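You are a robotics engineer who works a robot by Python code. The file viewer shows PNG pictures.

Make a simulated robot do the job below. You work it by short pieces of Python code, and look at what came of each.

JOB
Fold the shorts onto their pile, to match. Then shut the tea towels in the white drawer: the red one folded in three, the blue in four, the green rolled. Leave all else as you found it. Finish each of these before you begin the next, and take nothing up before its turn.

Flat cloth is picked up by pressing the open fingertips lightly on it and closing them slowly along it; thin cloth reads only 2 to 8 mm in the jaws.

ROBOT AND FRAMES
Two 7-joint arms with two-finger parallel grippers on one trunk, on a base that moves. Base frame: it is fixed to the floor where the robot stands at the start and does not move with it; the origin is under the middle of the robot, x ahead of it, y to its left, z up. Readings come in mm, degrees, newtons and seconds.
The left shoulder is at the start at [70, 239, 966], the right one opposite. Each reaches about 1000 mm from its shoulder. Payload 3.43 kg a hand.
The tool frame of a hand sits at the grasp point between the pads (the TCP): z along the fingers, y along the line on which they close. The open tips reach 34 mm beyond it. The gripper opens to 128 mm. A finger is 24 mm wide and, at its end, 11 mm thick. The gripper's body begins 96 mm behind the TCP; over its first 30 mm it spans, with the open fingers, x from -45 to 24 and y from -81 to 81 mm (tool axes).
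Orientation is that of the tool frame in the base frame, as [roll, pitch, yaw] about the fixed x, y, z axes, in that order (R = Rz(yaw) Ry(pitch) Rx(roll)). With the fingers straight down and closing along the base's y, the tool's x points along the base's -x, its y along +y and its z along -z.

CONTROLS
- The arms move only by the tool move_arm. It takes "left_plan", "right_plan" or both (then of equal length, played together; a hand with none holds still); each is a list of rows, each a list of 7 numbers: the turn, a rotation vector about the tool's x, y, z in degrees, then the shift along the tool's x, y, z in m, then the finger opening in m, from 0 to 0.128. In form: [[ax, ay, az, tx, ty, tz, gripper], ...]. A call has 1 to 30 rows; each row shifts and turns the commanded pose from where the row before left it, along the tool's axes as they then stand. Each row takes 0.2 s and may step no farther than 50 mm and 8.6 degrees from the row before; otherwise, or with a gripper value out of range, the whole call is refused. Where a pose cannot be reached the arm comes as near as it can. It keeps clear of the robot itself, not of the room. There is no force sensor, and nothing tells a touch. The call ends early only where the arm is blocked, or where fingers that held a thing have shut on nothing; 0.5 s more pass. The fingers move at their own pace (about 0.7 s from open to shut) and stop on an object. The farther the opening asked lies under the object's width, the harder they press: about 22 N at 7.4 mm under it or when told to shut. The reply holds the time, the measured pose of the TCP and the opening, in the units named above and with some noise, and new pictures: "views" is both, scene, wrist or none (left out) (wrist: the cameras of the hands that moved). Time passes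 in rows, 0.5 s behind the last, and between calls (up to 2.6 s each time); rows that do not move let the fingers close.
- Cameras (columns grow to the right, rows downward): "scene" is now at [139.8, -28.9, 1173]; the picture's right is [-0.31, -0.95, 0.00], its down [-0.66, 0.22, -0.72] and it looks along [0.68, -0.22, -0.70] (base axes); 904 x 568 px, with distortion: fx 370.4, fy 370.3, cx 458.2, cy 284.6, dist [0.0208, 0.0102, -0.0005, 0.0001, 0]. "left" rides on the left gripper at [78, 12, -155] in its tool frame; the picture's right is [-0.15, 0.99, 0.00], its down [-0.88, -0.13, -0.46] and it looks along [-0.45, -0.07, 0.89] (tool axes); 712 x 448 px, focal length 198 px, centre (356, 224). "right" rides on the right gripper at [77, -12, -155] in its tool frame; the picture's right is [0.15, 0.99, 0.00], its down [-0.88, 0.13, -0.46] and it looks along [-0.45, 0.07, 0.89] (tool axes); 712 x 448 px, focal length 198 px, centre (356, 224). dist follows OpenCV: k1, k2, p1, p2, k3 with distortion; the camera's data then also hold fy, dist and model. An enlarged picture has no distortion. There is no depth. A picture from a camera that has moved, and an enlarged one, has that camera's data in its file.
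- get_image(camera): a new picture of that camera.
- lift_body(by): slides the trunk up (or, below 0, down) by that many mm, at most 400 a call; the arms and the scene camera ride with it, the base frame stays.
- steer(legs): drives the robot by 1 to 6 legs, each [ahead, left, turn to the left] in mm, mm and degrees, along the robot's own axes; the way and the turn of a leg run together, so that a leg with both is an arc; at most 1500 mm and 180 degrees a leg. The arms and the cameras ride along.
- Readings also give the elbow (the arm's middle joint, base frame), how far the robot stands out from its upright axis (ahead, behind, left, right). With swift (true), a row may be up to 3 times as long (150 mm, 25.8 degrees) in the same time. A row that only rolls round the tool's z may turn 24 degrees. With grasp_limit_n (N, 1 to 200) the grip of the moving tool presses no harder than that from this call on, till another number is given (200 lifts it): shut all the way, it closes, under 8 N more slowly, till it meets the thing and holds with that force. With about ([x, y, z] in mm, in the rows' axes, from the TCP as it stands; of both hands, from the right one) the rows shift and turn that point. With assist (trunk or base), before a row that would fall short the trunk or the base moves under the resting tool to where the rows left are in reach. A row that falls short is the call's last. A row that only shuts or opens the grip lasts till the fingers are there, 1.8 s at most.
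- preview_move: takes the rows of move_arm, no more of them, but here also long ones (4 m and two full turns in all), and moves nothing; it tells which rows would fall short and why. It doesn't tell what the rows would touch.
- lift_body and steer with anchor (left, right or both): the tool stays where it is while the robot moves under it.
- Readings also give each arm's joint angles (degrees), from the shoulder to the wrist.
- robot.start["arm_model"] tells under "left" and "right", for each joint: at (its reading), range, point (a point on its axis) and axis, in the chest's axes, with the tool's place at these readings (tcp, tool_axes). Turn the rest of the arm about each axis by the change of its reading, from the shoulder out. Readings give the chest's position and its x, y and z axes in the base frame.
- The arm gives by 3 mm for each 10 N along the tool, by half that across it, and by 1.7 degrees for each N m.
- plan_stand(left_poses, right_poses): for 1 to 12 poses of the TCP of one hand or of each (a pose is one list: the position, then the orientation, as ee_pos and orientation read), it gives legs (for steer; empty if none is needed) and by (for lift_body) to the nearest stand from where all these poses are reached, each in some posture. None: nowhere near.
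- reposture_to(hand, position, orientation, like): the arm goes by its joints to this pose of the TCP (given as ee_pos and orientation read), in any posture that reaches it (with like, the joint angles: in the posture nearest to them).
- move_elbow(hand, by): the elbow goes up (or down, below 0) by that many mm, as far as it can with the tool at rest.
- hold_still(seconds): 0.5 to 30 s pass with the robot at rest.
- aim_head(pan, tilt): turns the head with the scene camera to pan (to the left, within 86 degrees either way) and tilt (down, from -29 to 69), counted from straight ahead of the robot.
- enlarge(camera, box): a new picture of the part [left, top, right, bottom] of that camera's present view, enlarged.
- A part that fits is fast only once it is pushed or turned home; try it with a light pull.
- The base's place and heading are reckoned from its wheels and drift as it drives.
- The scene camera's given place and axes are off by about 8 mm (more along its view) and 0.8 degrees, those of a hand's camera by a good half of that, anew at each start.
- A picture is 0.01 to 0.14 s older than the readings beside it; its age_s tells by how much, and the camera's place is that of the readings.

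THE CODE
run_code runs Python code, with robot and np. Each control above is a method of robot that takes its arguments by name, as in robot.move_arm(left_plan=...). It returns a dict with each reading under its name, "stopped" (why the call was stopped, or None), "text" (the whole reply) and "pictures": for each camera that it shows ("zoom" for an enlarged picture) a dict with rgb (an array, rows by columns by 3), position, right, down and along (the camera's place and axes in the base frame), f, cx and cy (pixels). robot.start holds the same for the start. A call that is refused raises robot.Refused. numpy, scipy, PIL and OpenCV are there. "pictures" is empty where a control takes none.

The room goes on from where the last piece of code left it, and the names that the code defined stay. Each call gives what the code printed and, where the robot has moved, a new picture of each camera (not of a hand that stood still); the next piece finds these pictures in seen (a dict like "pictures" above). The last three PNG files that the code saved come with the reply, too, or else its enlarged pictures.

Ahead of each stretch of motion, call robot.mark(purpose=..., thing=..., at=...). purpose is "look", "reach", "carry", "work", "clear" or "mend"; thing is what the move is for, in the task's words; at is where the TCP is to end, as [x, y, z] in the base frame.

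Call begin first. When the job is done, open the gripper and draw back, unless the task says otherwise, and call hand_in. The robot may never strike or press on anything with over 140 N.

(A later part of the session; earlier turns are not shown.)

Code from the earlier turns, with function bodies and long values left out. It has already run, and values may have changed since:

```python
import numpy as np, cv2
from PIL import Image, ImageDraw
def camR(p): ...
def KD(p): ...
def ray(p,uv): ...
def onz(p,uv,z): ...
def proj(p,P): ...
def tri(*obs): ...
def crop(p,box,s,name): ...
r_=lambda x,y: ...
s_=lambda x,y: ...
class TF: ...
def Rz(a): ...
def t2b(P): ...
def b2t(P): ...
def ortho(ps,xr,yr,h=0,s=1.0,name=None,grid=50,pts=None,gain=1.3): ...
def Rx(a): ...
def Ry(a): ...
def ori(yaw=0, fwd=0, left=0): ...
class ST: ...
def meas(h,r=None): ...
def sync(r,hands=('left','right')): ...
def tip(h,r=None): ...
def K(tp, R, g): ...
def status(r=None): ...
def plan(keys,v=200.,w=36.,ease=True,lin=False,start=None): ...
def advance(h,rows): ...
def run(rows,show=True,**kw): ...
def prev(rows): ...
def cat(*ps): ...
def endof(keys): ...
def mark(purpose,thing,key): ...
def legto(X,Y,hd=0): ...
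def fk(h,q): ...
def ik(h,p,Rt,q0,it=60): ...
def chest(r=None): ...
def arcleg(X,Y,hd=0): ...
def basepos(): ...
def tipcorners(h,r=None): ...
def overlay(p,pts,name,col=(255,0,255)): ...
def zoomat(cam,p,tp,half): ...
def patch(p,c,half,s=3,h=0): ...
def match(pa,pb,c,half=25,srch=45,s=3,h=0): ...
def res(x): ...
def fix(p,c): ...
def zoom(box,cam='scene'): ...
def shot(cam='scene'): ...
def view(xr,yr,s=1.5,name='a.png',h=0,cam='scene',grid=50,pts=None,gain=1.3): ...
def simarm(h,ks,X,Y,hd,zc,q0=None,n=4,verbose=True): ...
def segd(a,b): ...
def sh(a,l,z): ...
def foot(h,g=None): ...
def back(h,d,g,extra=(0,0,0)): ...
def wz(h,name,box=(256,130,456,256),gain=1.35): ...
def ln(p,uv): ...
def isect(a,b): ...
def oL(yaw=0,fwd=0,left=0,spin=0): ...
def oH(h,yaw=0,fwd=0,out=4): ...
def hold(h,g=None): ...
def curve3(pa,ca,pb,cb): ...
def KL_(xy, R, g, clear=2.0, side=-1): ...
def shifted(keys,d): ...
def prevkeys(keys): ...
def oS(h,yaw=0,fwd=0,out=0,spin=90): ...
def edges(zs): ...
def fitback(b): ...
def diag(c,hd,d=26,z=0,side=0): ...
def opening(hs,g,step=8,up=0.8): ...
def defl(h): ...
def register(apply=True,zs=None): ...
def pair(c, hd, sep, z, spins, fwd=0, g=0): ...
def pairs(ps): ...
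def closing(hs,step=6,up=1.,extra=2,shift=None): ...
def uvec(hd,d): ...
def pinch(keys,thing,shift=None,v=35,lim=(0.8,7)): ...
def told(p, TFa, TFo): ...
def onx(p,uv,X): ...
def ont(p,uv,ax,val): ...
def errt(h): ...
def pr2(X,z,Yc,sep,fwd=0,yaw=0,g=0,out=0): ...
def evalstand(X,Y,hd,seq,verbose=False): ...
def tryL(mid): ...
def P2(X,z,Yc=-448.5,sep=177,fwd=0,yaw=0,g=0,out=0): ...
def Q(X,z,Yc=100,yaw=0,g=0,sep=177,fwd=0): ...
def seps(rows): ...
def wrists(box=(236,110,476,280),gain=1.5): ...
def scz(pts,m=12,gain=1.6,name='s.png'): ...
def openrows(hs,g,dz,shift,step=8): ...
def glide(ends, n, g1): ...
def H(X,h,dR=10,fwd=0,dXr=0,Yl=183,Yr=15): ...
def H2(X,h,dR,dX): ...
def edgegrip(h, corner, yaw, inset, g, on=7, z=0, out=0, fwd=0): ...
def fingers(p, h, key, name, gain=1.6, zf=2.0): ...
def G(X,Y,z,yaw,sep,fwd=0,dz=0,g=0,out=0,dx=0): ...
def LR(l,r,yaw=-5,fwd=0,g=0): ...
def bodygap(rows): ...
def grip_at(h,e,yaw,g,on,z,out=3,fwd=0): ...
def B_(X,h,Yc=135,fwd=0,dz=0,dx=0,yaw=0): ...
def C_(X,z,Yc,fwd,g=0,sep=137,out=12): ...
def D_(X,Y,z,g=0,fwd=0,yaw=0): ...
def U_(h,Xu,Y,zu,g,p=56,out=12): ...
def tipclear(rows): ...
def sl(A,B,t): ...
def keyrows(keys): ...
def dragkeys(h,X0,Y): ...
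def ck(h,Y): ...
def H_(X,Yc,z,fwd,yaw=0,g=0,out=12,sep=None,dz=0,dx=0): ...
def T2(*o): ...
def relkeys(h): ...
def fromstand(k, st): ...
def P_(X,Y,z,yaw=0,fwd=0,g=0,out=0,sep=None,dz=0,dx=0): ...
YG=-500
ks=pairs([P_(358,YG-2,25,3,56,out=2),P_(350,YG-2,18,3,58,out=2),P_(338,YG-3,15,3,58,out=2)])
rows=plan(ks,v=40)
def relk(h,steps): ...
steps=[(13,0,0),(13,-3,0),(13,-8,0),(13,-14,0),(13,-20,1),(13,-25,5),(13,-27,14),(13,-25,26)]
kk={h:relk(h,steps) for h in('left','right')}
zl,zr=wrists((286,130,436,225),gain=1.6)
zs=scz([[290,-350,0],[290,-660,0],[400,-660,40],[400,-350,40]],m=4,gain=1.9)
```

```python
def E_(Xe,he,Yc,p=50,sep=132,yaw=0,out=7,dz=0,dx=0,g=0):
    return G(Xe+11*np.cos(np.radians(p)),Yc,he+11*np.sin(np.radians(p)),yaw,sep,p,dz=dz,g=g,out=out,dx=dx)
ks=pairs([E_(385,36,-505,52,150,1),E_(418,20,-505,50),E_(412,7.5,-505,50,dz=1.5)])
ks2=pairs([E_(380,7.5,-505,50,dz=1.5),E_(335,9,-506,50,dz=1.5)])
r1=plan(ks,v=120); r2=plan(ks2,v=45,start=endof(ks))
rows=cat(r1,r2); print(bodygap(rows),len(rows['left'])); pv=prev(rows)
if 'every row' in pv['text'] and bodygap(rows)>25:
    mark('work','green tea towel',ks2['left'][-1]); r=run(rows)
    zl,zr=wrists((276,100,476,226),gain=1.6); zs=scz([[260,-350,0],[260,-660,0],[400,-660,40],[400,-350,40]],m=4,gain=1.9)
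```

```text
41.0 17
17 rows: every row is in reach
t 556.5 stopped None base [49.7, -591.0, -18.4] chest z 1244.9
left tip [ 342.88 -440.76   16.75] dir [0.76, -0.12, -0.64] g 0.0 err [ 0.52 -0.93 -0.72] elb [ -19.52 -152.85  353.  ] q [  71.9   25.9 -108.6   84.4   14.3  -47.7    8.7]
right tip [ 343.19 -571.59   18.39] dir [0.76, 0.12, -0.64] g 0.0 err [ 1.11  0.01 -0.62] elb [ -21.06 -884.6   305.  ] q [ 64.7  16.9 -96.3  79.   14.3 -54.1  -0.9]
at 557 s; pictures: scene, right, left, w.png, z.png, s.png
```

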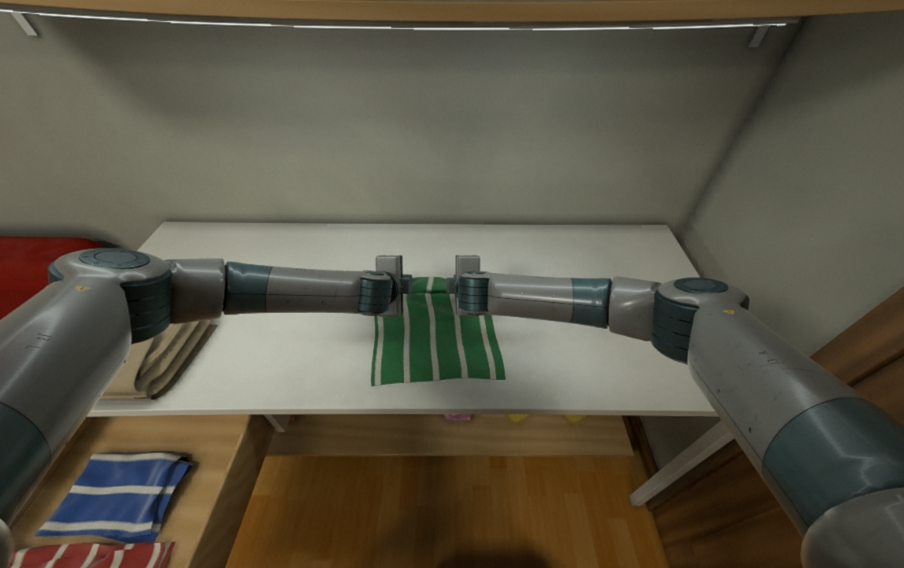

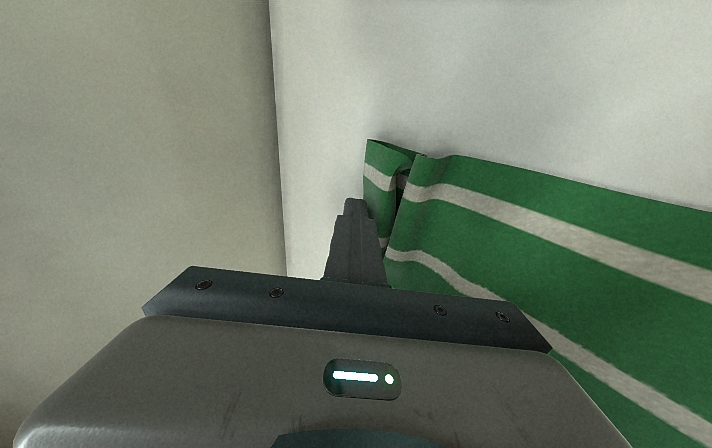

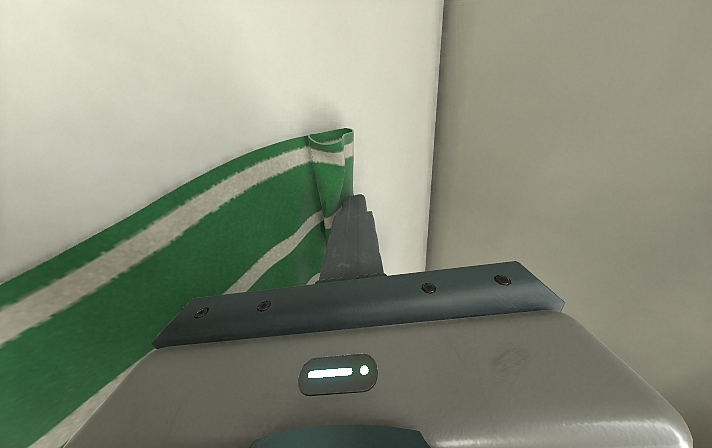

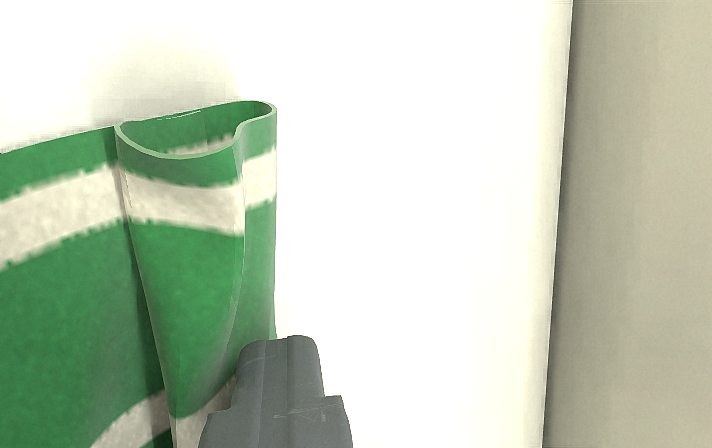

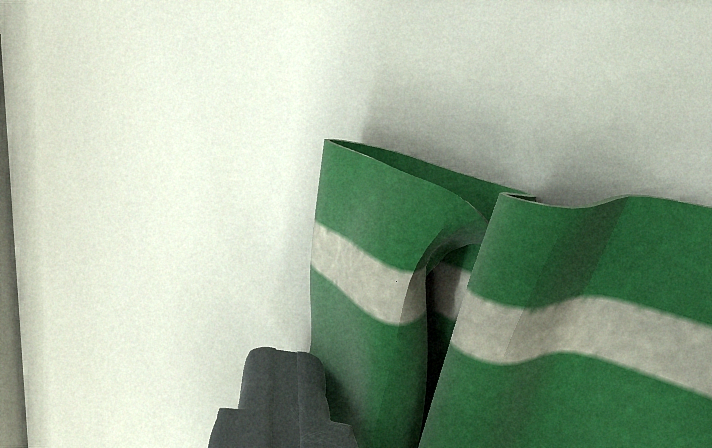

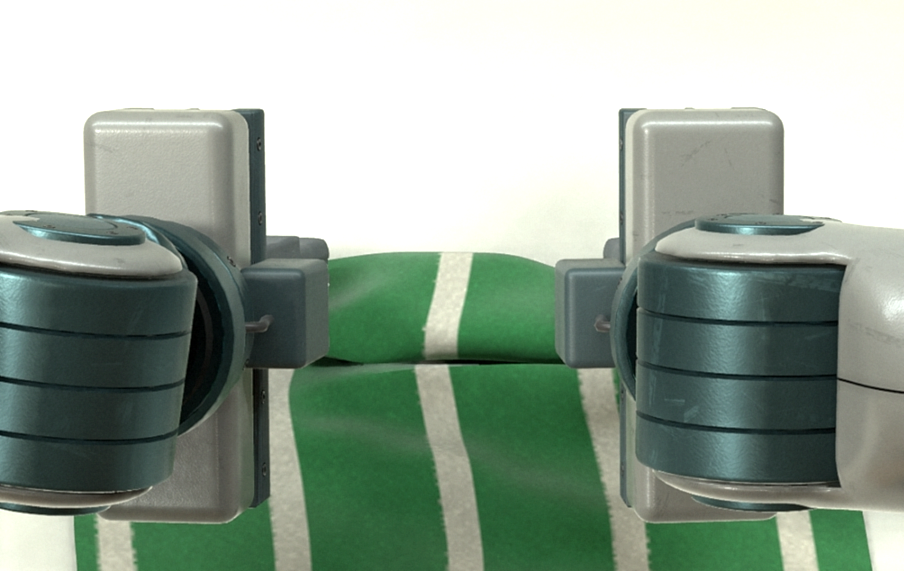

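```python
ks=pairs([E_(340,28,-506,48),G(310,-506,62,0,140,25,g=35,out=6),G(255,-506,66,0,140,3,g=62,out=6)])
rows=plan(ks,v=130); pv=prev(rows); print(bodygap(rows))
if 'every row' in pv['text']:
    mark('mend','green tea towel',ks['left'][-1]); r=run(rows,show=False)
    zs0=scz([[240,-350,0],[240,-680,0],[400,-680,40],[400,-350,40]],m=4,gain=1.9)
    zl0,zr0=wrists((276,100,476,226),gain=1.6)
    r=robot.steer(legs=[[70.,0.,0.]]); sync(r); status(r); bp=basepos(); print(bp)
    zl,zr=wrists((256,110,476,248),gain=1.6)
```

```text
9 rows: every row is in reach
40.0
t 561.1 stopped None base [114.8, -616.4, -18.6] chest z 1244.6
left tip [ 327.03 -435.24   65.33] dir [0.05, -0.1, -0.99] g 61.9 err [0. 0. 0.] elb [  82.9  -182.07  454.  ] q [  86.8   21.7 -109.3   72.8   94.4  -62.9  -39.1]
right tip [ 327.31 -575.65   65.14] dir [0.05, 0.11, -0.99] g 61.9 err [0. 0. 0.] elb [  86.17 -855.32  390.  ] q [ 76.8  13.  -90.1  66.6  80.2 -75.1 -36.2]
(array([-395.12, -548.74]), np.float64(-0.23651073972936487))
at 561 s; pictures: scene, right, left, s.png, w.png, z.png
```

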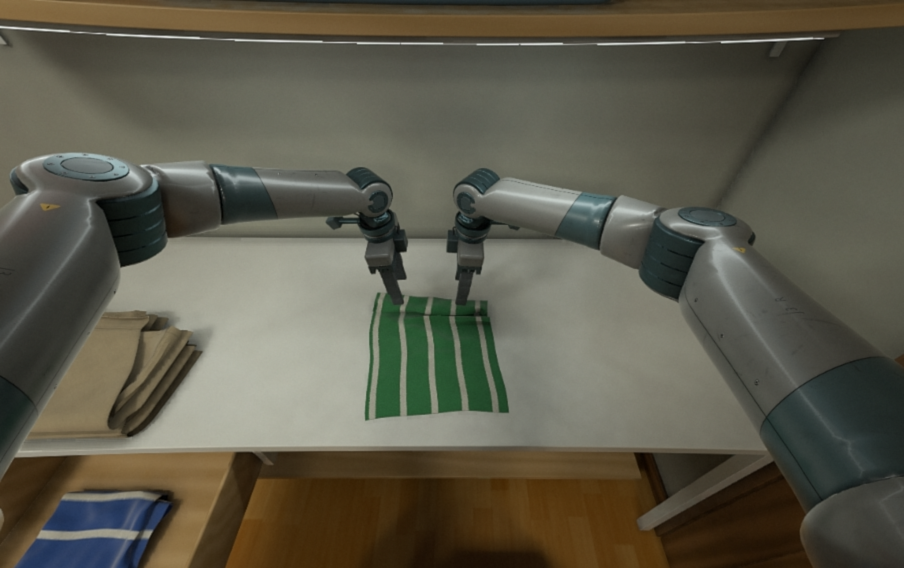

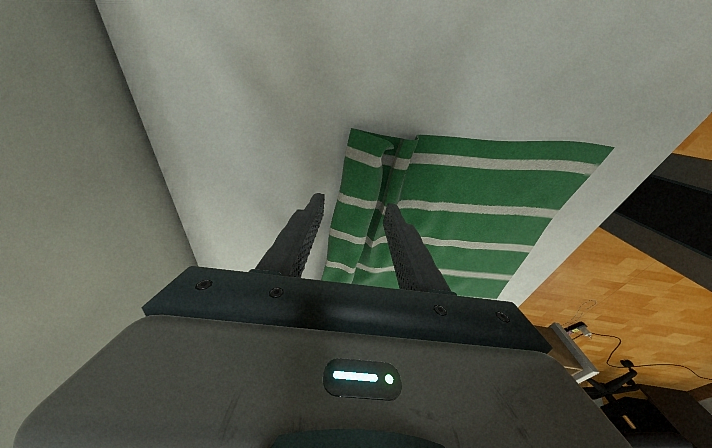

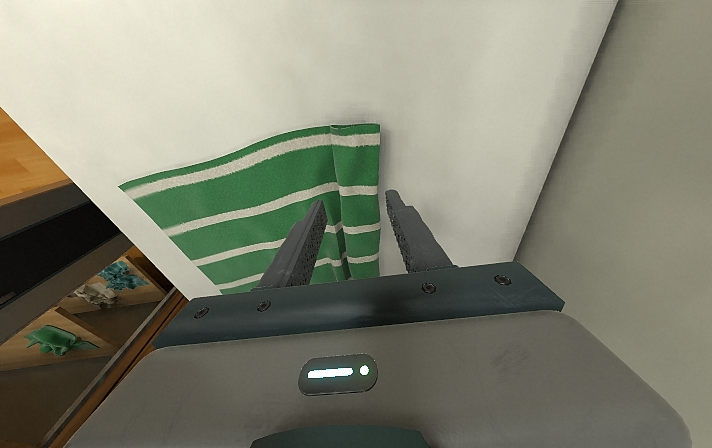

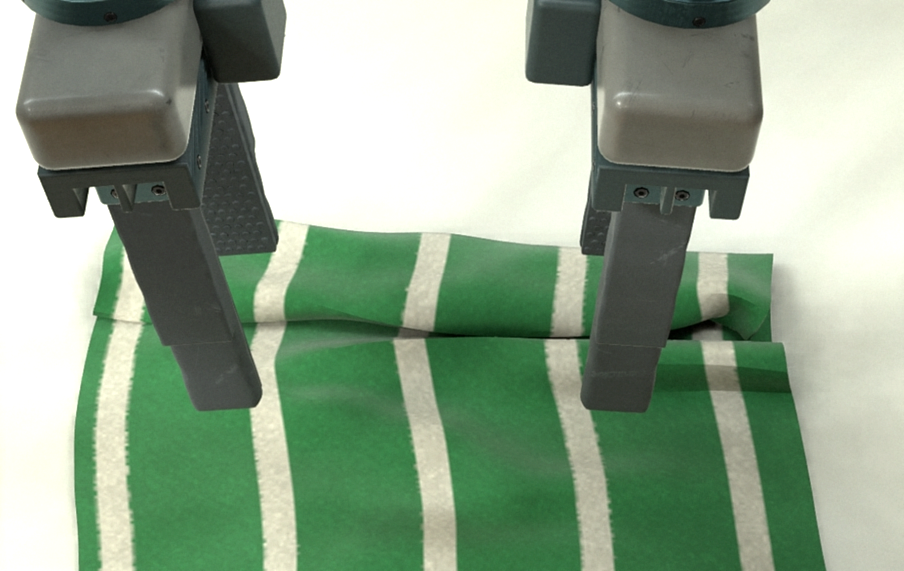

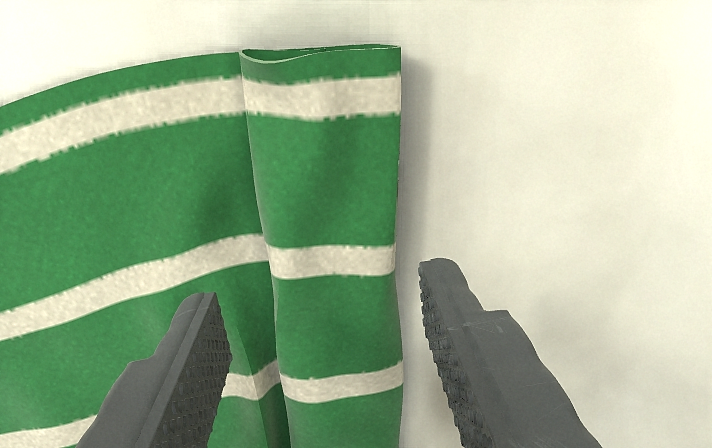

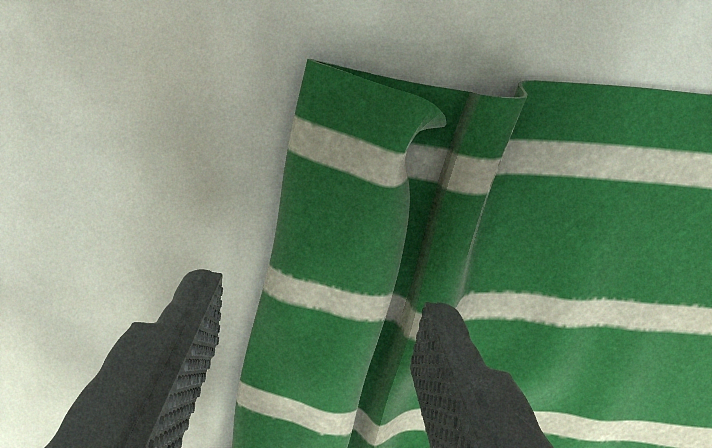

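```python
def T3(*o):
    r=tri(*o); p=r[0] if isinstance(r,tuple) else r
    return b2t(p).round(0)
print('L back',ont(zl,(401,46),2,4).round(),'front',ont(zl,(240,52),2,6).round())
for n_,uv in(('s1b',(401,95)),('s1f',(244,95)),('s2b',(395,258)),('s2f',(268,260)),('s3b',(403,375)),('s3f',(281,386))): print(n_,ont(zl,uv,2,10).round())
print('R back',ont(zr,(307,59),2,6).round(),T3((zr,(307,59)),(zs0,(773,254))),'lip',T3((zr,(445,120)),(zs0,(760,328))),'ridge top',T3((zr,(524,92)),(zs0,(783,343))))
for n_,uv in(('s5b',(291,133)),('s5f',(406,170)),('s4b',(266,278)),('s4f',(388,308)),('s3b',(239,392)),('s3f',(355,424))): print(n_,ont(zr,uv,2,10).round())
print('ridge s5',T3((zr,(503,160)),(zs0,(718,343))),'ridge s4',T3((zr,(466,300)),(zs0,(561,340))))
view((180,420),(-680,-340),s=2.6,name='a.png',h=8,gain=1.6,cam='right')
zr2=zoom((335,115,435,178),'right'); Image.fromarray(np.clip(zr2['rgb']*1.9,0,255).astype(np.uint8)).save('z.png')
zl2=zoom((310,105,410,168),'left'); Image.fromarray(np.clip(zl2['rgb']*1.6,0,255).astype(np.uint8)).save('w.png')
```

```text
L back [ 368. -373.    4.] front [ 314. -366.    6.]
s1b [ 366. -388.   10.]
s1f [ 313. -379.   10.]
s2b [ 359. -448.   10.]
s2f [ 309. -440.   10.]
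s3b [ 357. -504.   10.]
s3f [ 303. -500.   10.]
R back [ 344. -642.    6.] [ 343. -643.   11.] lip [ 295. -633.   19.] ridge top [ 275. -644.   30.]
s5b [ 346. -618.   10.]
s5f [ 303. -612.   10.]
s4b [ 349. -561.   10.]
s4f [ 298. -557.   10.]
s3b [ 356. -503.   10.]
s3f [ 301. -496.   10.]
ridge s5 [ 276. -621.   29.] ridge s4 [ 275. -564.   27.]
at 561 s; pictures: a.png, z.png, w.png
```

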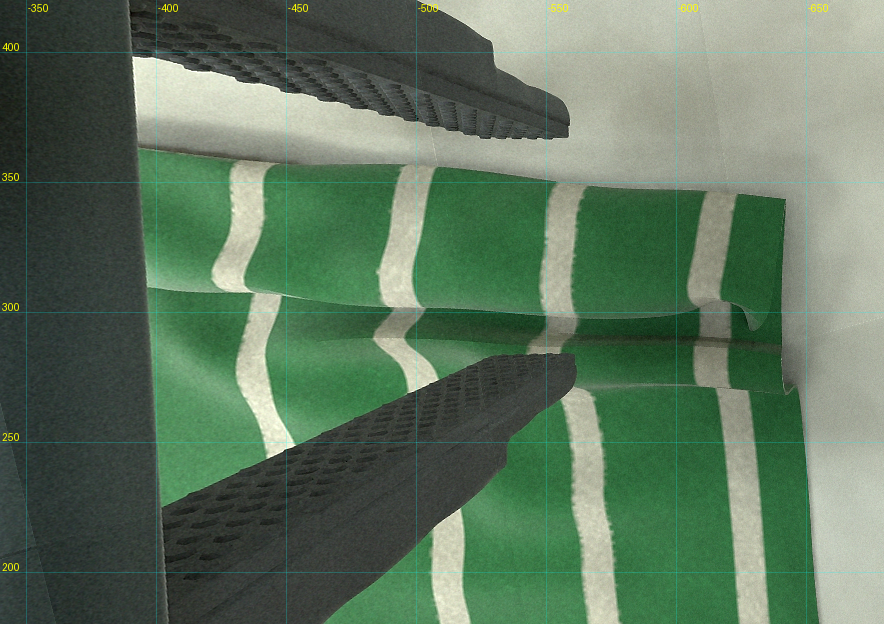

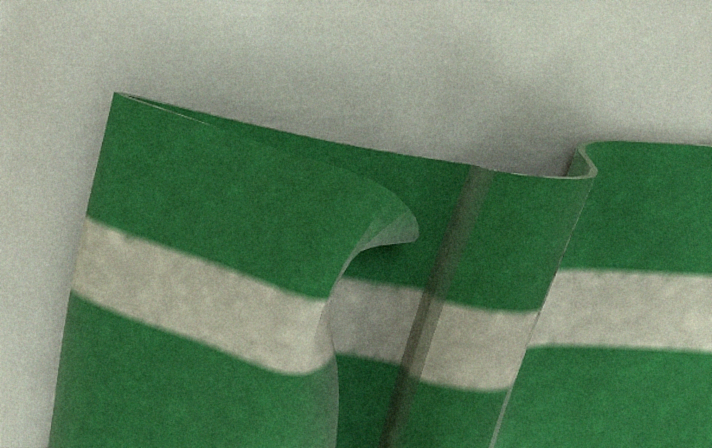

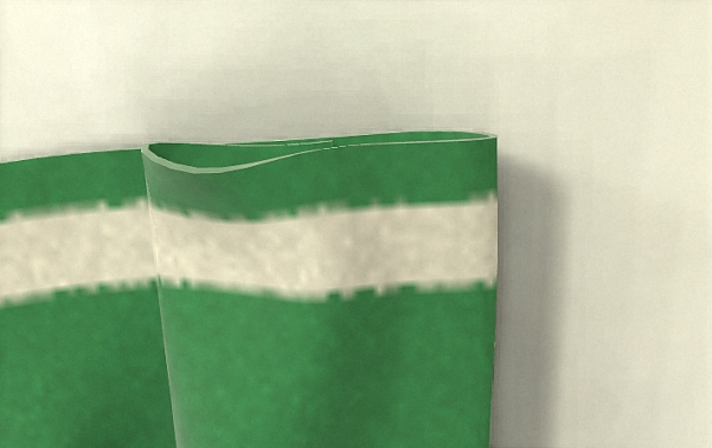

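```python
def N_(h,Xn,Y,z,g,yaw=-3,fwd=0,out=5):
    # Xn: the inner face of the near finger
    return K([Xn+g/2,Y,z],oS(h,yaw,fwd,out),g)
yl,yr=-437,-577
KL=[N_('left',302,yl,30,63),N_('left',302,yl,5,63)]; KR=[N_('right',292,yr,30,62),N_('right',292,yr,5.5,62)]
mark('mend','green tea towel',KL[-1]); r=run(plan({'left':KL,'right':KR},v=80),show=False); print(errt('left').round(1),errt('right').round(1))
r=run(glide({'left':N_('left',340,yl,5,24),'right':N_('right',330,yr,5.5,24)},8,24.))
zl,zr=wrists((286,100,446,230),gain=1.7); zs=scz([[240,-350,0],[240,-680,0],[400,-680,40],[400,-350,40]],m=4,gain=1.9)
```

```text
[ 0.1 -0.   0.2] [-0.3 -0.2  0.3]
t 564.8 stopped None base [114.7, -616.4, -18.6] chest z 1244.7
left tip [ 351.2  -436.98    5.03] dir [-0.0, -0.09, -1.0] g 23.4 err [-0.76  0.27  0.03] elb [  88.21 -232.99  400.  ] q [  79.4   14.7 -106.5   54.3   96.9  -65.2  -53.7]
right tip [ 341.69 -577.51    6.04] dir [0.0, 0.09, -1.0] g 22.4 err [-0.5  -0.49  0.53] elb [  81.17 -811.68  357.  ] q [ 72.3   7.2 -89.4  51.3  80.5 -73.8 -42.6]
at 565 s; pictures: scene, right, left, w.png, z.png, s.png
```

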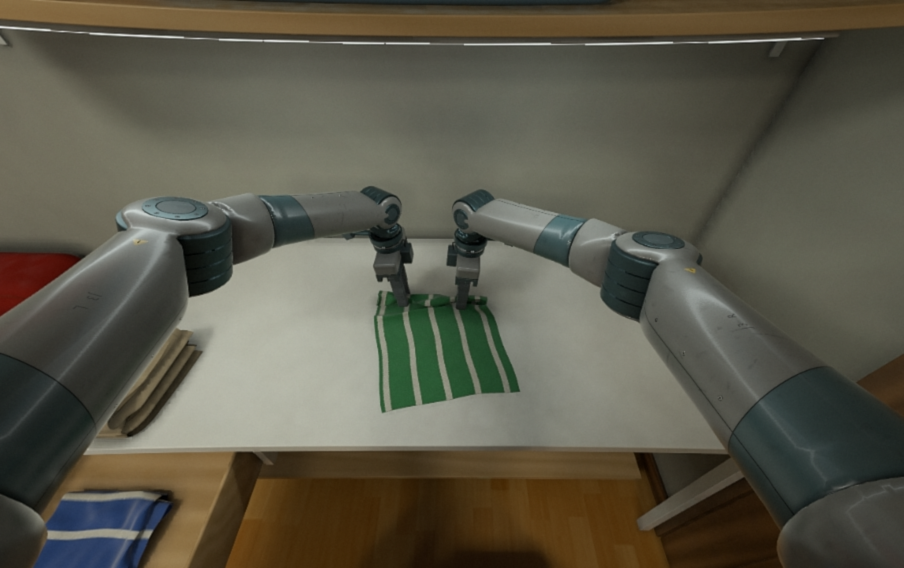

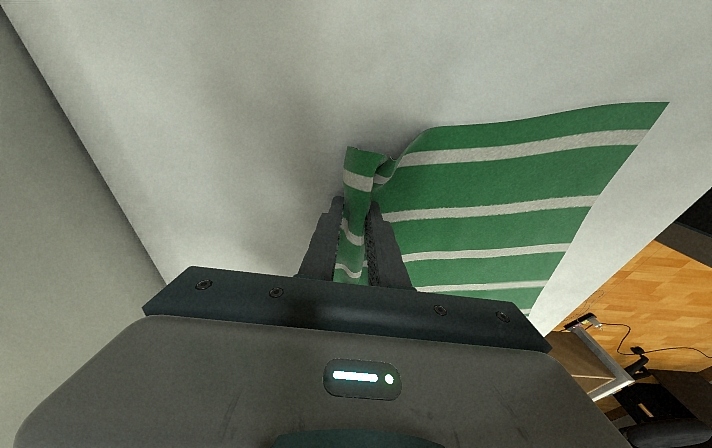

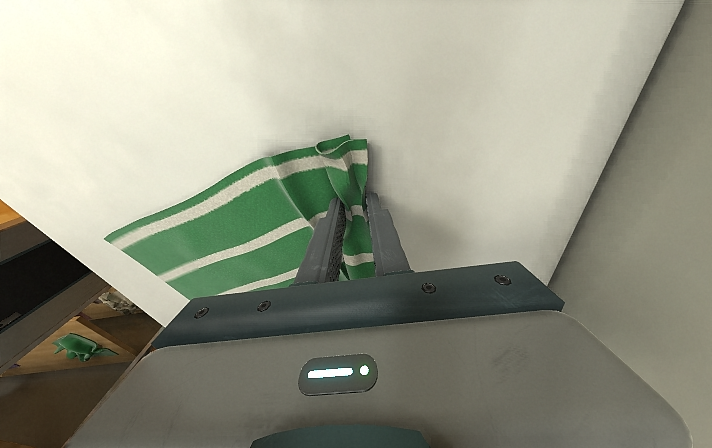

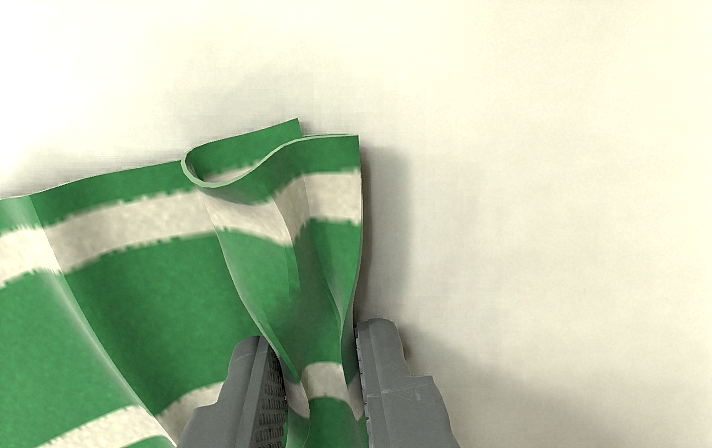

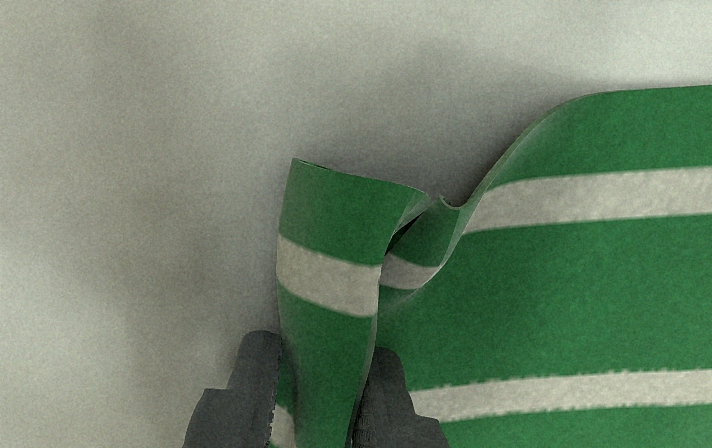

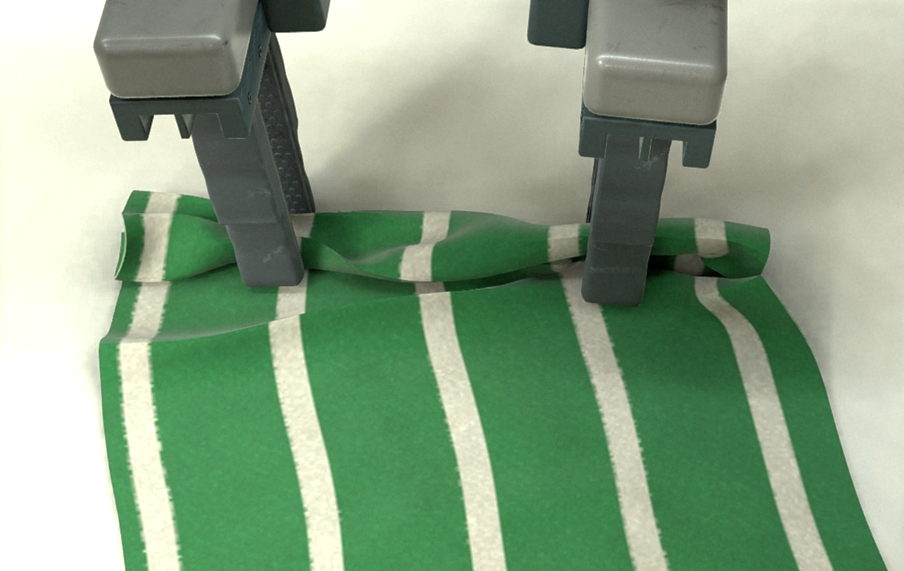

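```python
import shutil,time,os
print(shutil.which('gcc'),shutil.which('cc'),shutil.which('clang'),shutil.which('tcc'),os.cpu_count())
try:
    import numba; print('numba',numba.__version__)
except Exception as e: print('no numba')
try:
    import matplotlib; print('mpl')
except Exception as e: print('no mpl')
z1=zoom((300,120,390,176),'left'); Image.fromarray(np.clip(z1['rgb']*1.6,0,255).astype(np.uint8)).save('w.png')
```

```text
None None None None 2
no numba
no mpl
at 565 s; pictures: w.png
```

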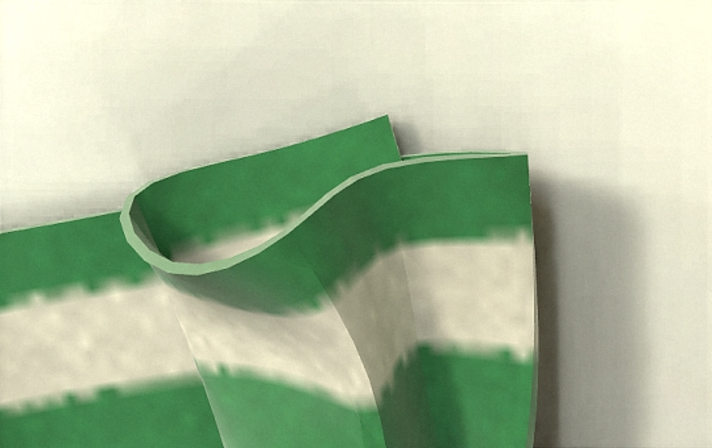

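```python
class C2:
    # 2D strip, batch B; units mm, forces in mm of cloth weight
    def __init__(s,x,k,soft,Mf,mut,muc,muf,th=1.5):
        s.x=x.copy(); s.B,s.N,_=x.shape; s.v=np.zeros_like(x); s.L=403/(s.N-1); s.m=s.L/9810*4
        f=lambda a: np.broadcast_to(np.array(a,float),(s.B,))[:,None].copy()
        s.k,s.soft,s.Mf,s.mut,s.muc,s.muf=map(f,(k,soft,Mf,mut,muc,muf)); s.th=th
        s.Sg=np.zeros((s.B,s.N)); s.Sc=np.zeros((s.B,s.N,s.N-1)); s.Mh=np.zeros((s.B,s.N-2)); s.t0=s.ang()
        i,j=np.meshgrid(np.arange(s.N),np.arange(s.N-1),indexing='ij'); s.ok=((j<i-1)|(j>i))[None]
        s.Sf={}; s.dt=8e-4; s.n=0
    def ang(s):
        d=np.diff(s.x,axis=1); a=np.arctan2(d[...,1],d[...,0]); t=np.diff(a,axis=1); t=(t+np.pi)%(2*np.pi)-np.pi
        if hasattr(s,'t0'): t=s.t0+((t-s.t0+np.pi)%(2*np.pi)-np.pi)
        return t
    def step(s,fing=(),pins=None):
        x,v,dt=s.x,s.v,s.dt; F=np.zeros_like(x); F[...,1]-=s.L
        d=np.diff(x,axis=1); l=np.hypot(d[...,0],d[...,1]); u=d/l[...,None]; nr=np.stack([-u[...,1],u[...,0]],-1)
        T=(900*(l-s.L)+.5*(np.diff(v,axis=1)*u).sum(-1))[...,None]*u; F[:,:-1]+=T; F[:,1:]-=T
        t=s.ang(); dth=t-s.t0; s.t0=t; s.Mh=np.clip(s.Mh+1500*dth,-s.Mf,s.Mf)
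        M=s.k*((1-s.soft)*t+s.soft*np.sin(t))+s.Mh+6*dth/dt+3000*np.sign(t)*np.maximum(0,abs(t)-3.0)
        Ms=np.zeros((s.B,s.N-1)); Ms[:,:-1]+=M; Ms[:,1:]-=M; Q=(Ms/l)[...,None]*nr; F[:,1:]+=Q; F[:,:-1]-=Q
        Nn=np.maximum(0,700*(s.th/2-x[...,1])-np.where(x[...,1]<s.th/2,.8*v[...,1],0)); s.Sg=np.clip(s.Sg+300*v[...,0]*dt,-s.mut*Nn,s.mut*Nn); F[...,1]+=Nn; F[...,0]-=s.Sg
        if s.n%12==0:
            mid=(x[:,1:]+x[:,:-1])/2; s.I=np.nonzero((((x[:,:,None]-mid[:,None])**2).sum(-1)<(s.L/2+5)**2)&s.ok)
        s.n+=1; b,i,j=s.I
        if len(b):
            r=x[b,i]-x[b,j]; a=np.clip((r*u[b,j]).sum(-1)/l[b,j],0,1); q=r-a[:,None]*d[b,j]; ds=np.hypot(q[:,0],q[:,1])+1e-9; n=q/ds[:,None]; tg=np.stack([-n[:,1],n[:,0]],-1)
            vr=v[b,i]-(1-a)[:,None]*v[b,j]-a[:,None]*v[b,j+1]; Nn=np.maximum(0,300*(s.th+.3-ds)); mu=s.muc[b,0]
            S=np.clip(s.Sc[b,i,j]+150*(vr*tg).sum(-1)*dt,-mu*Nn,mu*Nn); s.Sc[b,i,j]=S; f=Nn[:,None]*n-S[:,None]*tg
            np.add.at(F,(b,i),f); np.add.at(F,(b,j),-(1-a)[:,None]*f); np.add.at(F,(b,j+1),-a[:,None]*f)
        for fi,(c,ang,hw,vf) in enumerate(fing):
            # box with tip centre c, axis up at angle ang from vertical (toward -X), half width hw
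            ax=np.stack([-np.sin(ang),np.cos(ang)],-1)[:,None]; ex=np.stack([np.cos(ang),np.sin(ang)],-1)[:,None]
            for a in(0.,.33,.67):
                P=x[:,:-1]+a*d; V=v[:,:-1]*(1-a)+a*v[:,1:]-vf[:,None]; r=P-c[:,None]; px=(r*ex).sum(-1); py=(r*ax).sum(-1)
                qx=abs(px)-(hw[:,None]-2); qy=2-py; ox=np.maximum(qx,0); oy=np.maximum(qy,0); o=np.hypot(ox,oy)+1e-9; sd=o-2
                n=(np.sign(px)*ox/o)[...,None]*ex-(oy/o)[...,None]*ax; tg=np.stack([-n[...,1],n[...,0]],-1); Nn=np.maximum(0,200*(s.th/2-sd))
                S=np.clip(s.Sf.get((fi,a),0)+100*(V*tg).sum(-1)*dt,-s.muf*Nn,s.muf*Nn); s.Sf[fi,a]=S; f=Nn[...,None]*n-S[...,None]*tg
                F[:,:-1]+=(1-a)*f; F[:,1:]+=a*f
        if pins is not None:
            for i_,p_ in pins: F[:,i_]+=500*(p_-x[:,i_])-1.0*v[:,i_]
        s.v=(v+F/s.m*dt)*(1-18*dt); s.x=x+s.v*dt
def draw2(frames,name,xr=(30,430),zr_=60,sc=1.0,cols=None):
    B=frames[0][0].shape[0]; W=int((xr[1]-xr[0])*sc); H=int(zr_*sc)
    im=Image.new('RGB',(W*len(frames),H*B),'white'); dr=ImageDraw.Draw(im)
    for fi,(x,fg,*off) in enumerate(frames):
        for b in range(B):
            x0=(off[0][b] if off else xr[0]); sub=Image.new('RGB',(W,H),'white'); d2=ImageDraw.Draw(sub)
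            m=lambda p:((p[0]-x0)*sc,H-3-p[1]*sc)
            for c,ang,hw,_ in fg:
                ax=np.array([-np.sin(ang[b]),np.cos(ang[b])]); ex=np.array([ax[1],-ax[0]])
                d2.polygon([m(c[b]+ex*hw[b]),m(c[b]-ex*hw[b]),m(c[b]-ex*hw[b]+ax*70),m(c[b]+ex*hw[b]+ax*70)],fill=(190,190,190))
            d2.line([m(p) for p in x[b]],fill=(0,120,0),width=1); p=m(x[b,-1]); d2.ellipse([p[0]-2,p[1]-2,p[0]+2,p[1]+2],fill='red'); d2.text((2,1),str(int(x0)),fill='blue'); d2.line([(0,H-1),(W,H-1),(W-1,0)],fill='black')
            im.paste(sub,(fi*W,b*H))
    im.save(name)
def spiral(P0,turn,N=33,Xh=56,gap=2.2):
    # flat from the near hem, then a spiral of inner perimeter P0 and `turn` turns
    a=np.linspace(0,2*np.pi*turn,800); r=P0/2/np.pi+gap*(turn-a/2/np.pi); ds=np.r_[0,np.cumsum(r[1:]*np.diff(a))]; Lf=403-ds[-1]
    pts=np.vstack([np.c_[np.linspace(Xh,Xh+Lf,400)[:-1],np.full(399,.75)],np.c_[Xh+Lf+r*np.sin(a),.75+r[0]-r*np.cos(a)]])
    out=[pts[0]]; L=403/(N-1)
    j=0
    for i in range(N-1):
        while j<len(pts)-1 and np.linalg.norm(pts[j]-out[-1])<L: j+=1
        dv=pts[j]-out[-1]; out.append(out[-1]+dv/np.linalg.norm(dv)*L)
    return np.array(out)
# models: k, soft, Mf
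MOD=[(390,0,0),(390,1,0),(300,1,120),(250,0,230),(200,1,230)]
x0=np.array([spiral(P,1.15) for P in(95,125) for _ in MOD]); pm=np.array(MOD*2)
c=C2(x0,pm[:,0],pm[:,1],pm[:,2],.45,.65,1.)
t=time.time(); fr=[(c.x.copy(),[],c.x[:,-1,0]-70)]
for rep in range(2):
    for _ in range(1200): c.step()
    fr.append((c.x.copy(),[],fr[0][2]))
print(time.time()-t); draw2(fr,'a.png',xr=(0,160),zr_=50,sc=1.7)
```

```text
1.0362164974212646
at 565 s; pictures: a.png
```

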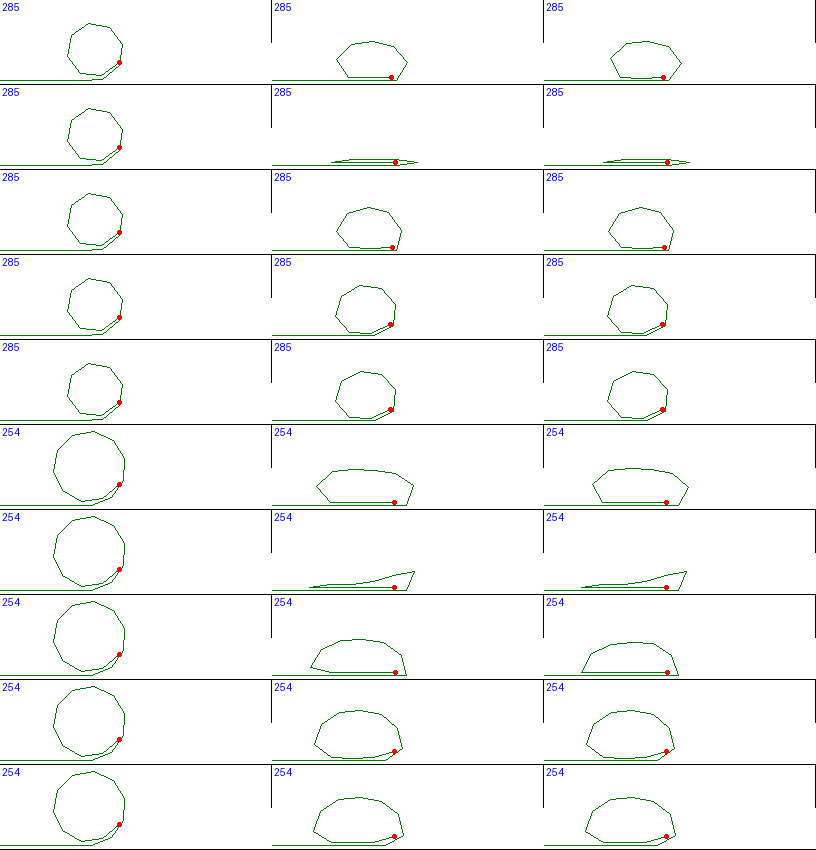

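```python
def foldshape(N=33,r=11,off=0):
    pts=np.vstack([np.c_[np.linspace(0,184+off,400),np.full(400,.75)],np.c_[184+off+r*np.sin(np.linspace(0,np.pi,200)),.75+r-r*np.cos(np.linspace(0,np.pi,200))],np.c_[np.linspace(184+off,-60,600),np.linspace(.75+2*r,6,600)]])
    out=[pts[0]]; L=403/(N-1); j=0
    for i in range(N-1):
        while j<len(pts)-1 and np.linalg.norm(pts[j]-out[-1])<L: j+=1
        dv=pts[j]-out[-1]; out.append(out[-1]+dv/np.linalg.norm(dv)*L)
    return np.array(out)
MOD=[(200,0,0),(390,0,0),(390,.7,0),(600,1,0),(800,1,0),(1100,1,0),(400,1,100),(600,1,100),(300,1,200),(400,.7,100)]
pm=np.array(MOD); fr=[]
for off in(0,4,8):
    c=C2(np.array([foldshape(off=off)]*len(MOD)),pm[:,0],pm[:,1],pm[:,2],.45,.65,1.)
    for _ in range(2000): c.step()
    fr.append((c.x.copy(),[],np.full(len(MOD),100.))); print(c.x[...,1].max(1).round())
c=C2(np.array([spiral(100,1.15)]*len(MOD)),pm[:,0],pm[:,1],pm[:,2],.45,.65,1.)
for _ in range(2400): c.step()
fr.append((c.x.copy(),[],np.full(len(MOD),290.)))
draw2(fr,'a.png',xr=(0,125),zr_=45,sc=1.8)
```

```text
[10. 15.  7.  2.  2.  3.  7.  6. 15. 15.]
[11. 14. 11. 10. 11. 13. 11. 12. 13. 13.]
[13. 14. 13. 13. 14. 18. 13. 15. 13. 14.]
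at 565 s; pictures: a.png
```

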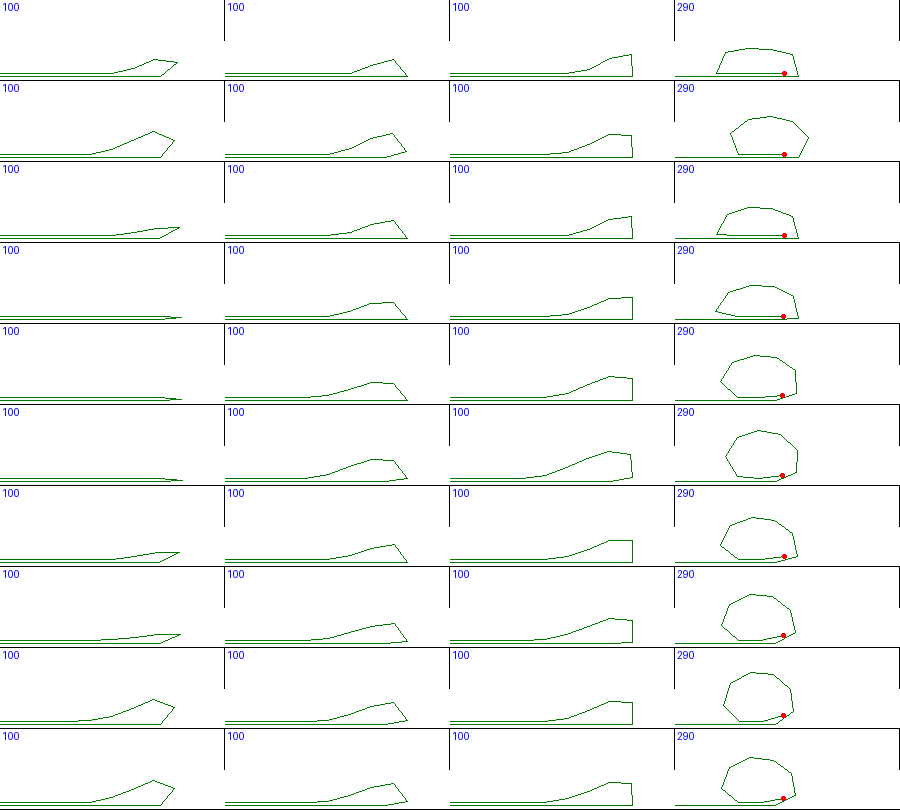

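```python
MOD=[(800,1,0),(550,1,100),(400,.7,100),(300,1,200)]
def stroke(c,paths,angs,hw,speed=70,nfr=6,follow=True):
    # paths: B x K x 2 way points, same timing for all
    B=c.B; seg=np.linalg.norm(np.diff(paths,axis=1),axis=2).max(0); tt=np.r_[0,np.cumsum(seg/speed)]; n=int(tt[-1]/c.dt); fr=[]
    for i in range(n):
        t=i*c.dt; j=min(np.searchsorted(tt,t,side='right')-1,len(seg)-1); vf=(paths[:,j+1]-paths[:,j])/(tt[j+1]-tt[j]); p=paths[:,j]+vf*(t-tt[j])
        fg=[(p,angs,hw,vf)]; c.step(fg)
        if i%(n//nfr)==n//nfr-1: fr.append((c.x.copy(),fg,c.x[:,-6:,0].mean(1)-65))
    return fr
def wind(c): return np.degrees(c.t0.sum(1)).round()
hs=[8,14,19,23]; pm=np.array([m for m in MOD for _ in hs]); H=np.array(hs*len(MOD),float); B=len(H)
c=C2(np.array([spiral(100,1.1)]*B),pm[:,0],pm[:,1],pm[:,2],.4,.65,1.)
for _ in range(1500): c.step()
print('top',c.x[...,1].max(1).round(),wind(c)); xb=c.x[...,0].max(1)
paths=np.stack([np.c_[xb+16,H],np.c_[xb-150,H]],1)
t=time.time(); fr=[(c.x.copy(),[],c.x[:,-6:,0].mean(1)-65)]+stroke(c,paths,np.zeros(B),np.full(B,11.)); print(time.time()-t,wind(c),c.x[:,0,0].round())
draw2(fr,'a.png',xr=(0,110),zr_=45,sc=1.3)
```

```text
top [27. 27. 27. 27. 28. 28. 28. 28. 26. 26. 26. 26. 30. 30. 30. 30.] [360. 360. 360. 360. 367. 367. 367. 367. 363. 363. 363. 363. 375. 375. 375. 375.]
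2.265695333480835 [368. 367. 367. 366. 378. 382. 381. 379. 392. 369. 384. 364. 362. 392. 480. 390.] [ 56.  56.  56.  56. -87.  56.  56.  56.  51.  56.  56.  56.  47.  56.  56.  56.]
at 565 s; pictures: a.png
```

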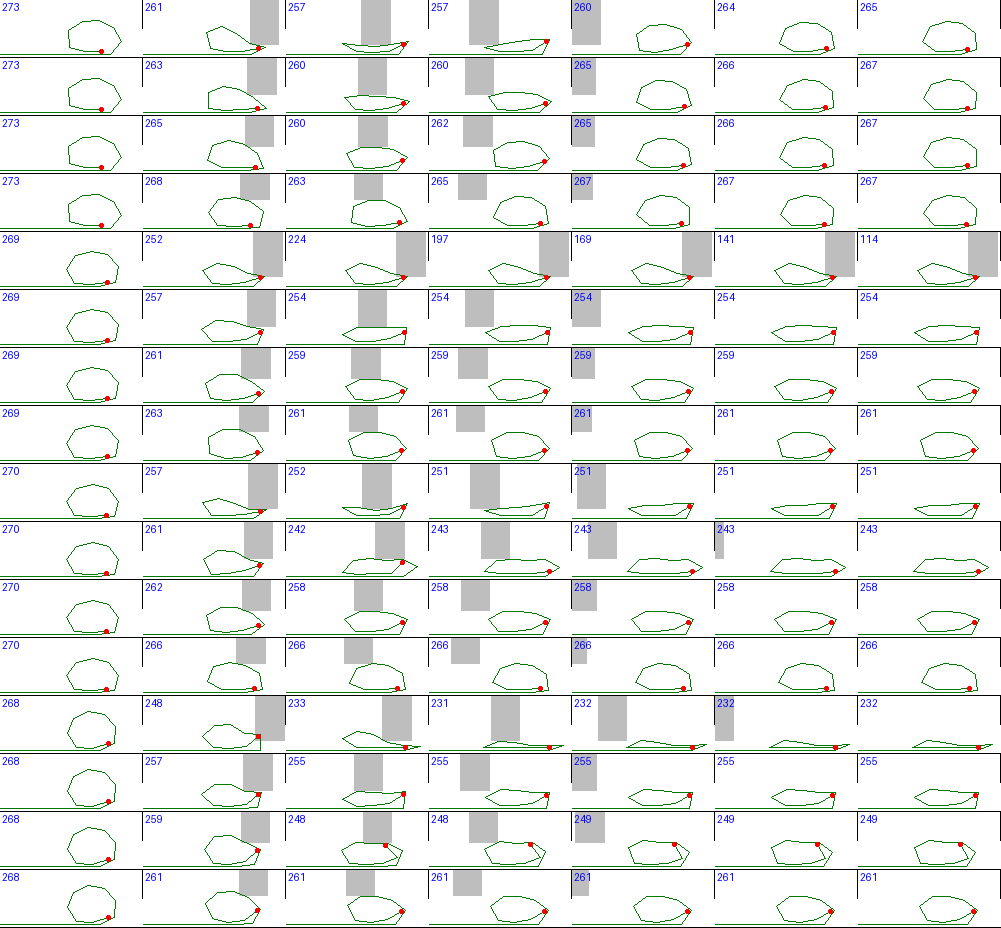

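```python
def shape(c):
    up=c.x[...,1]>4; xb=c.x[...,0].max(1); top=c.x[...,1].max(1)
    xf=np.array([c.x[b,up[b],0].min() if up[b].any() else xb[b] for b in range(c.B)]); return xb,xf,top
def settle(c,n=500):
    for _ in range(n): c.step()
VAR=[(20,20,4),(30,20,4),(40,22,2),(30,30,-4),(45,30,-2)]  # forward, rise, final depth under the top
pm=np.array([m for m in MOD for _ in VAR]); V=np.array(VAR*len(MOD),float); B=len(V)
c=C2(np.array([spiral(100,1.1)]*B),pm[:,0],pm[:,1],pm[:,2],.4,.65,1.); settle(c,1500)
fr=[(c.x.copy(),[],shape(c)[0]-85)]
for it in range(7):
    xb,xf,top=shape(c); x0=xb+11
    paths=np.stack([np.c_[x0+8,np.full(B,2.)],np.c_[x0,np.full(B,2.)],np.c_[x0-V[:,0],2+V[:,1]],np.c_[x0-V[:,0]-25,top-V[:,2]],np.c_[x0-V[:,0]-90,top-V[:,2]]],1)
    stroke(c,paths,np.zeros(B),np.full(B,11.)); settle(c); fr.append((c.x.copy(),[],shape(c)[0]-85))
print(wind(c),c.x[:,0,0].round())
draw2(fr,'a.png',xr=(0,95),zr_=42,sc=1.2)
```

```text
[1352. 1272. 1115.  360.  731. 1378. 1275. 1155.  500.  874. 1448. 1443. 1431.  381.  938. 1748. 1500. 1479.  766. 1080.] [ 53. -74.  28.  54.  49.  55. -40.  21.  54.  43.  53.  41.  26.  55.  46.  45. -70.  21.  54.  45.]
at 565 s; pictures: a.png
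```

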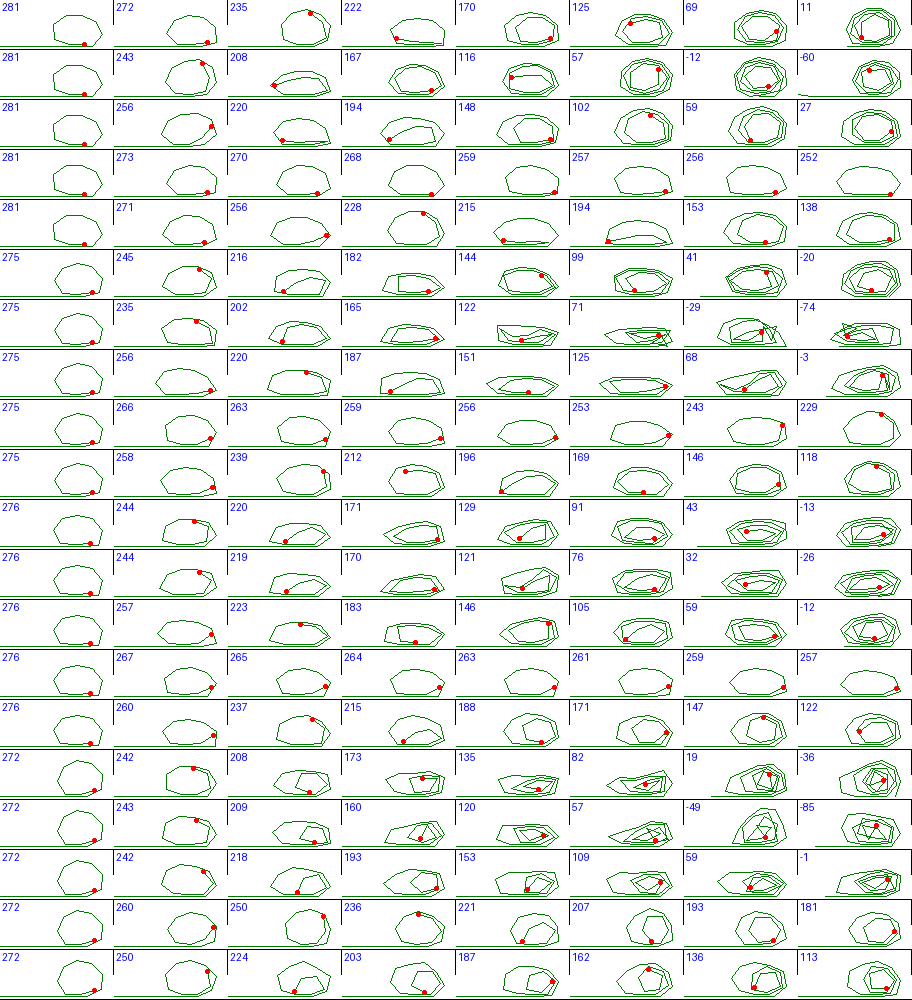

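```python
ps=shot('scene'); cL=ont(ps,(383,412),2,2); cR=ont(ps,(520,391),2,2); print(cL.round(),cR.round())
d=(cL-cR)[:2]; d/=np.linalg.norm(d); yaw=np.degrees(np.arctan2(d[1],d[0]))-90; print(yaw)
kl=edgegrip('left',cL,yaw,29,34,on=13,z=32,out=3); kr=edgegrip('right',cR,yaw,29,34,on=13,z=32,out=3)
KL=[N_('left',338,yl,12,30),N_('left',335,yl,58,34),K([200,-432,62],oS('left',yaw/2,0,4),34),kl]
KR=[N_('right',328,yr,13,30),N_('right',325,yr,60,34),K([220,-625,62],oS('right',yaw/2,0,4),34),kr]
rows=plan({'left':KL,'right':KR},v=150); pv=prev(rows); print(bodygap(rows))
if 'every row' in pv['text']:
    mark('mend','green tea towel',kl); r=run(rows)
    zl,zr=wrists((276,130,456,250),gain=1.6); view((20,420),(-720,-340),s=2.2,name='a.png',h=2,gain=1.6)
```

```text
[  65. -423.    2.] [ 109. -694.    2.]
9.066510530079569
12 rows: every row is in reach
40.0
t 567.8 stopped None base [114.7, -616.4, -18.6] chest z 1244.0
left tip [  99.04 -447.11   31.75] dir [0.01, -0.05, -1.0] g 34.3 err [-0.78 -0.29 -0.25] elb [  62.1  -128.92  450.  ] q [  86.8   29.  -117.   115.2   73.2  -62.7    9.8]
right tip [ 133.45 -660.66   32.65] dir [-0.01, 0.05, -1.0] g 34.6 err [-0.3  -0.04  0.65] elb [  33.51 -991.87  370.  ] q [ 72.7  32.3 -95.8 108.3  72.  -77.8 -20.9]
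at 568 s; pictures: scene, right, left, w.png, z.png, a.png
```

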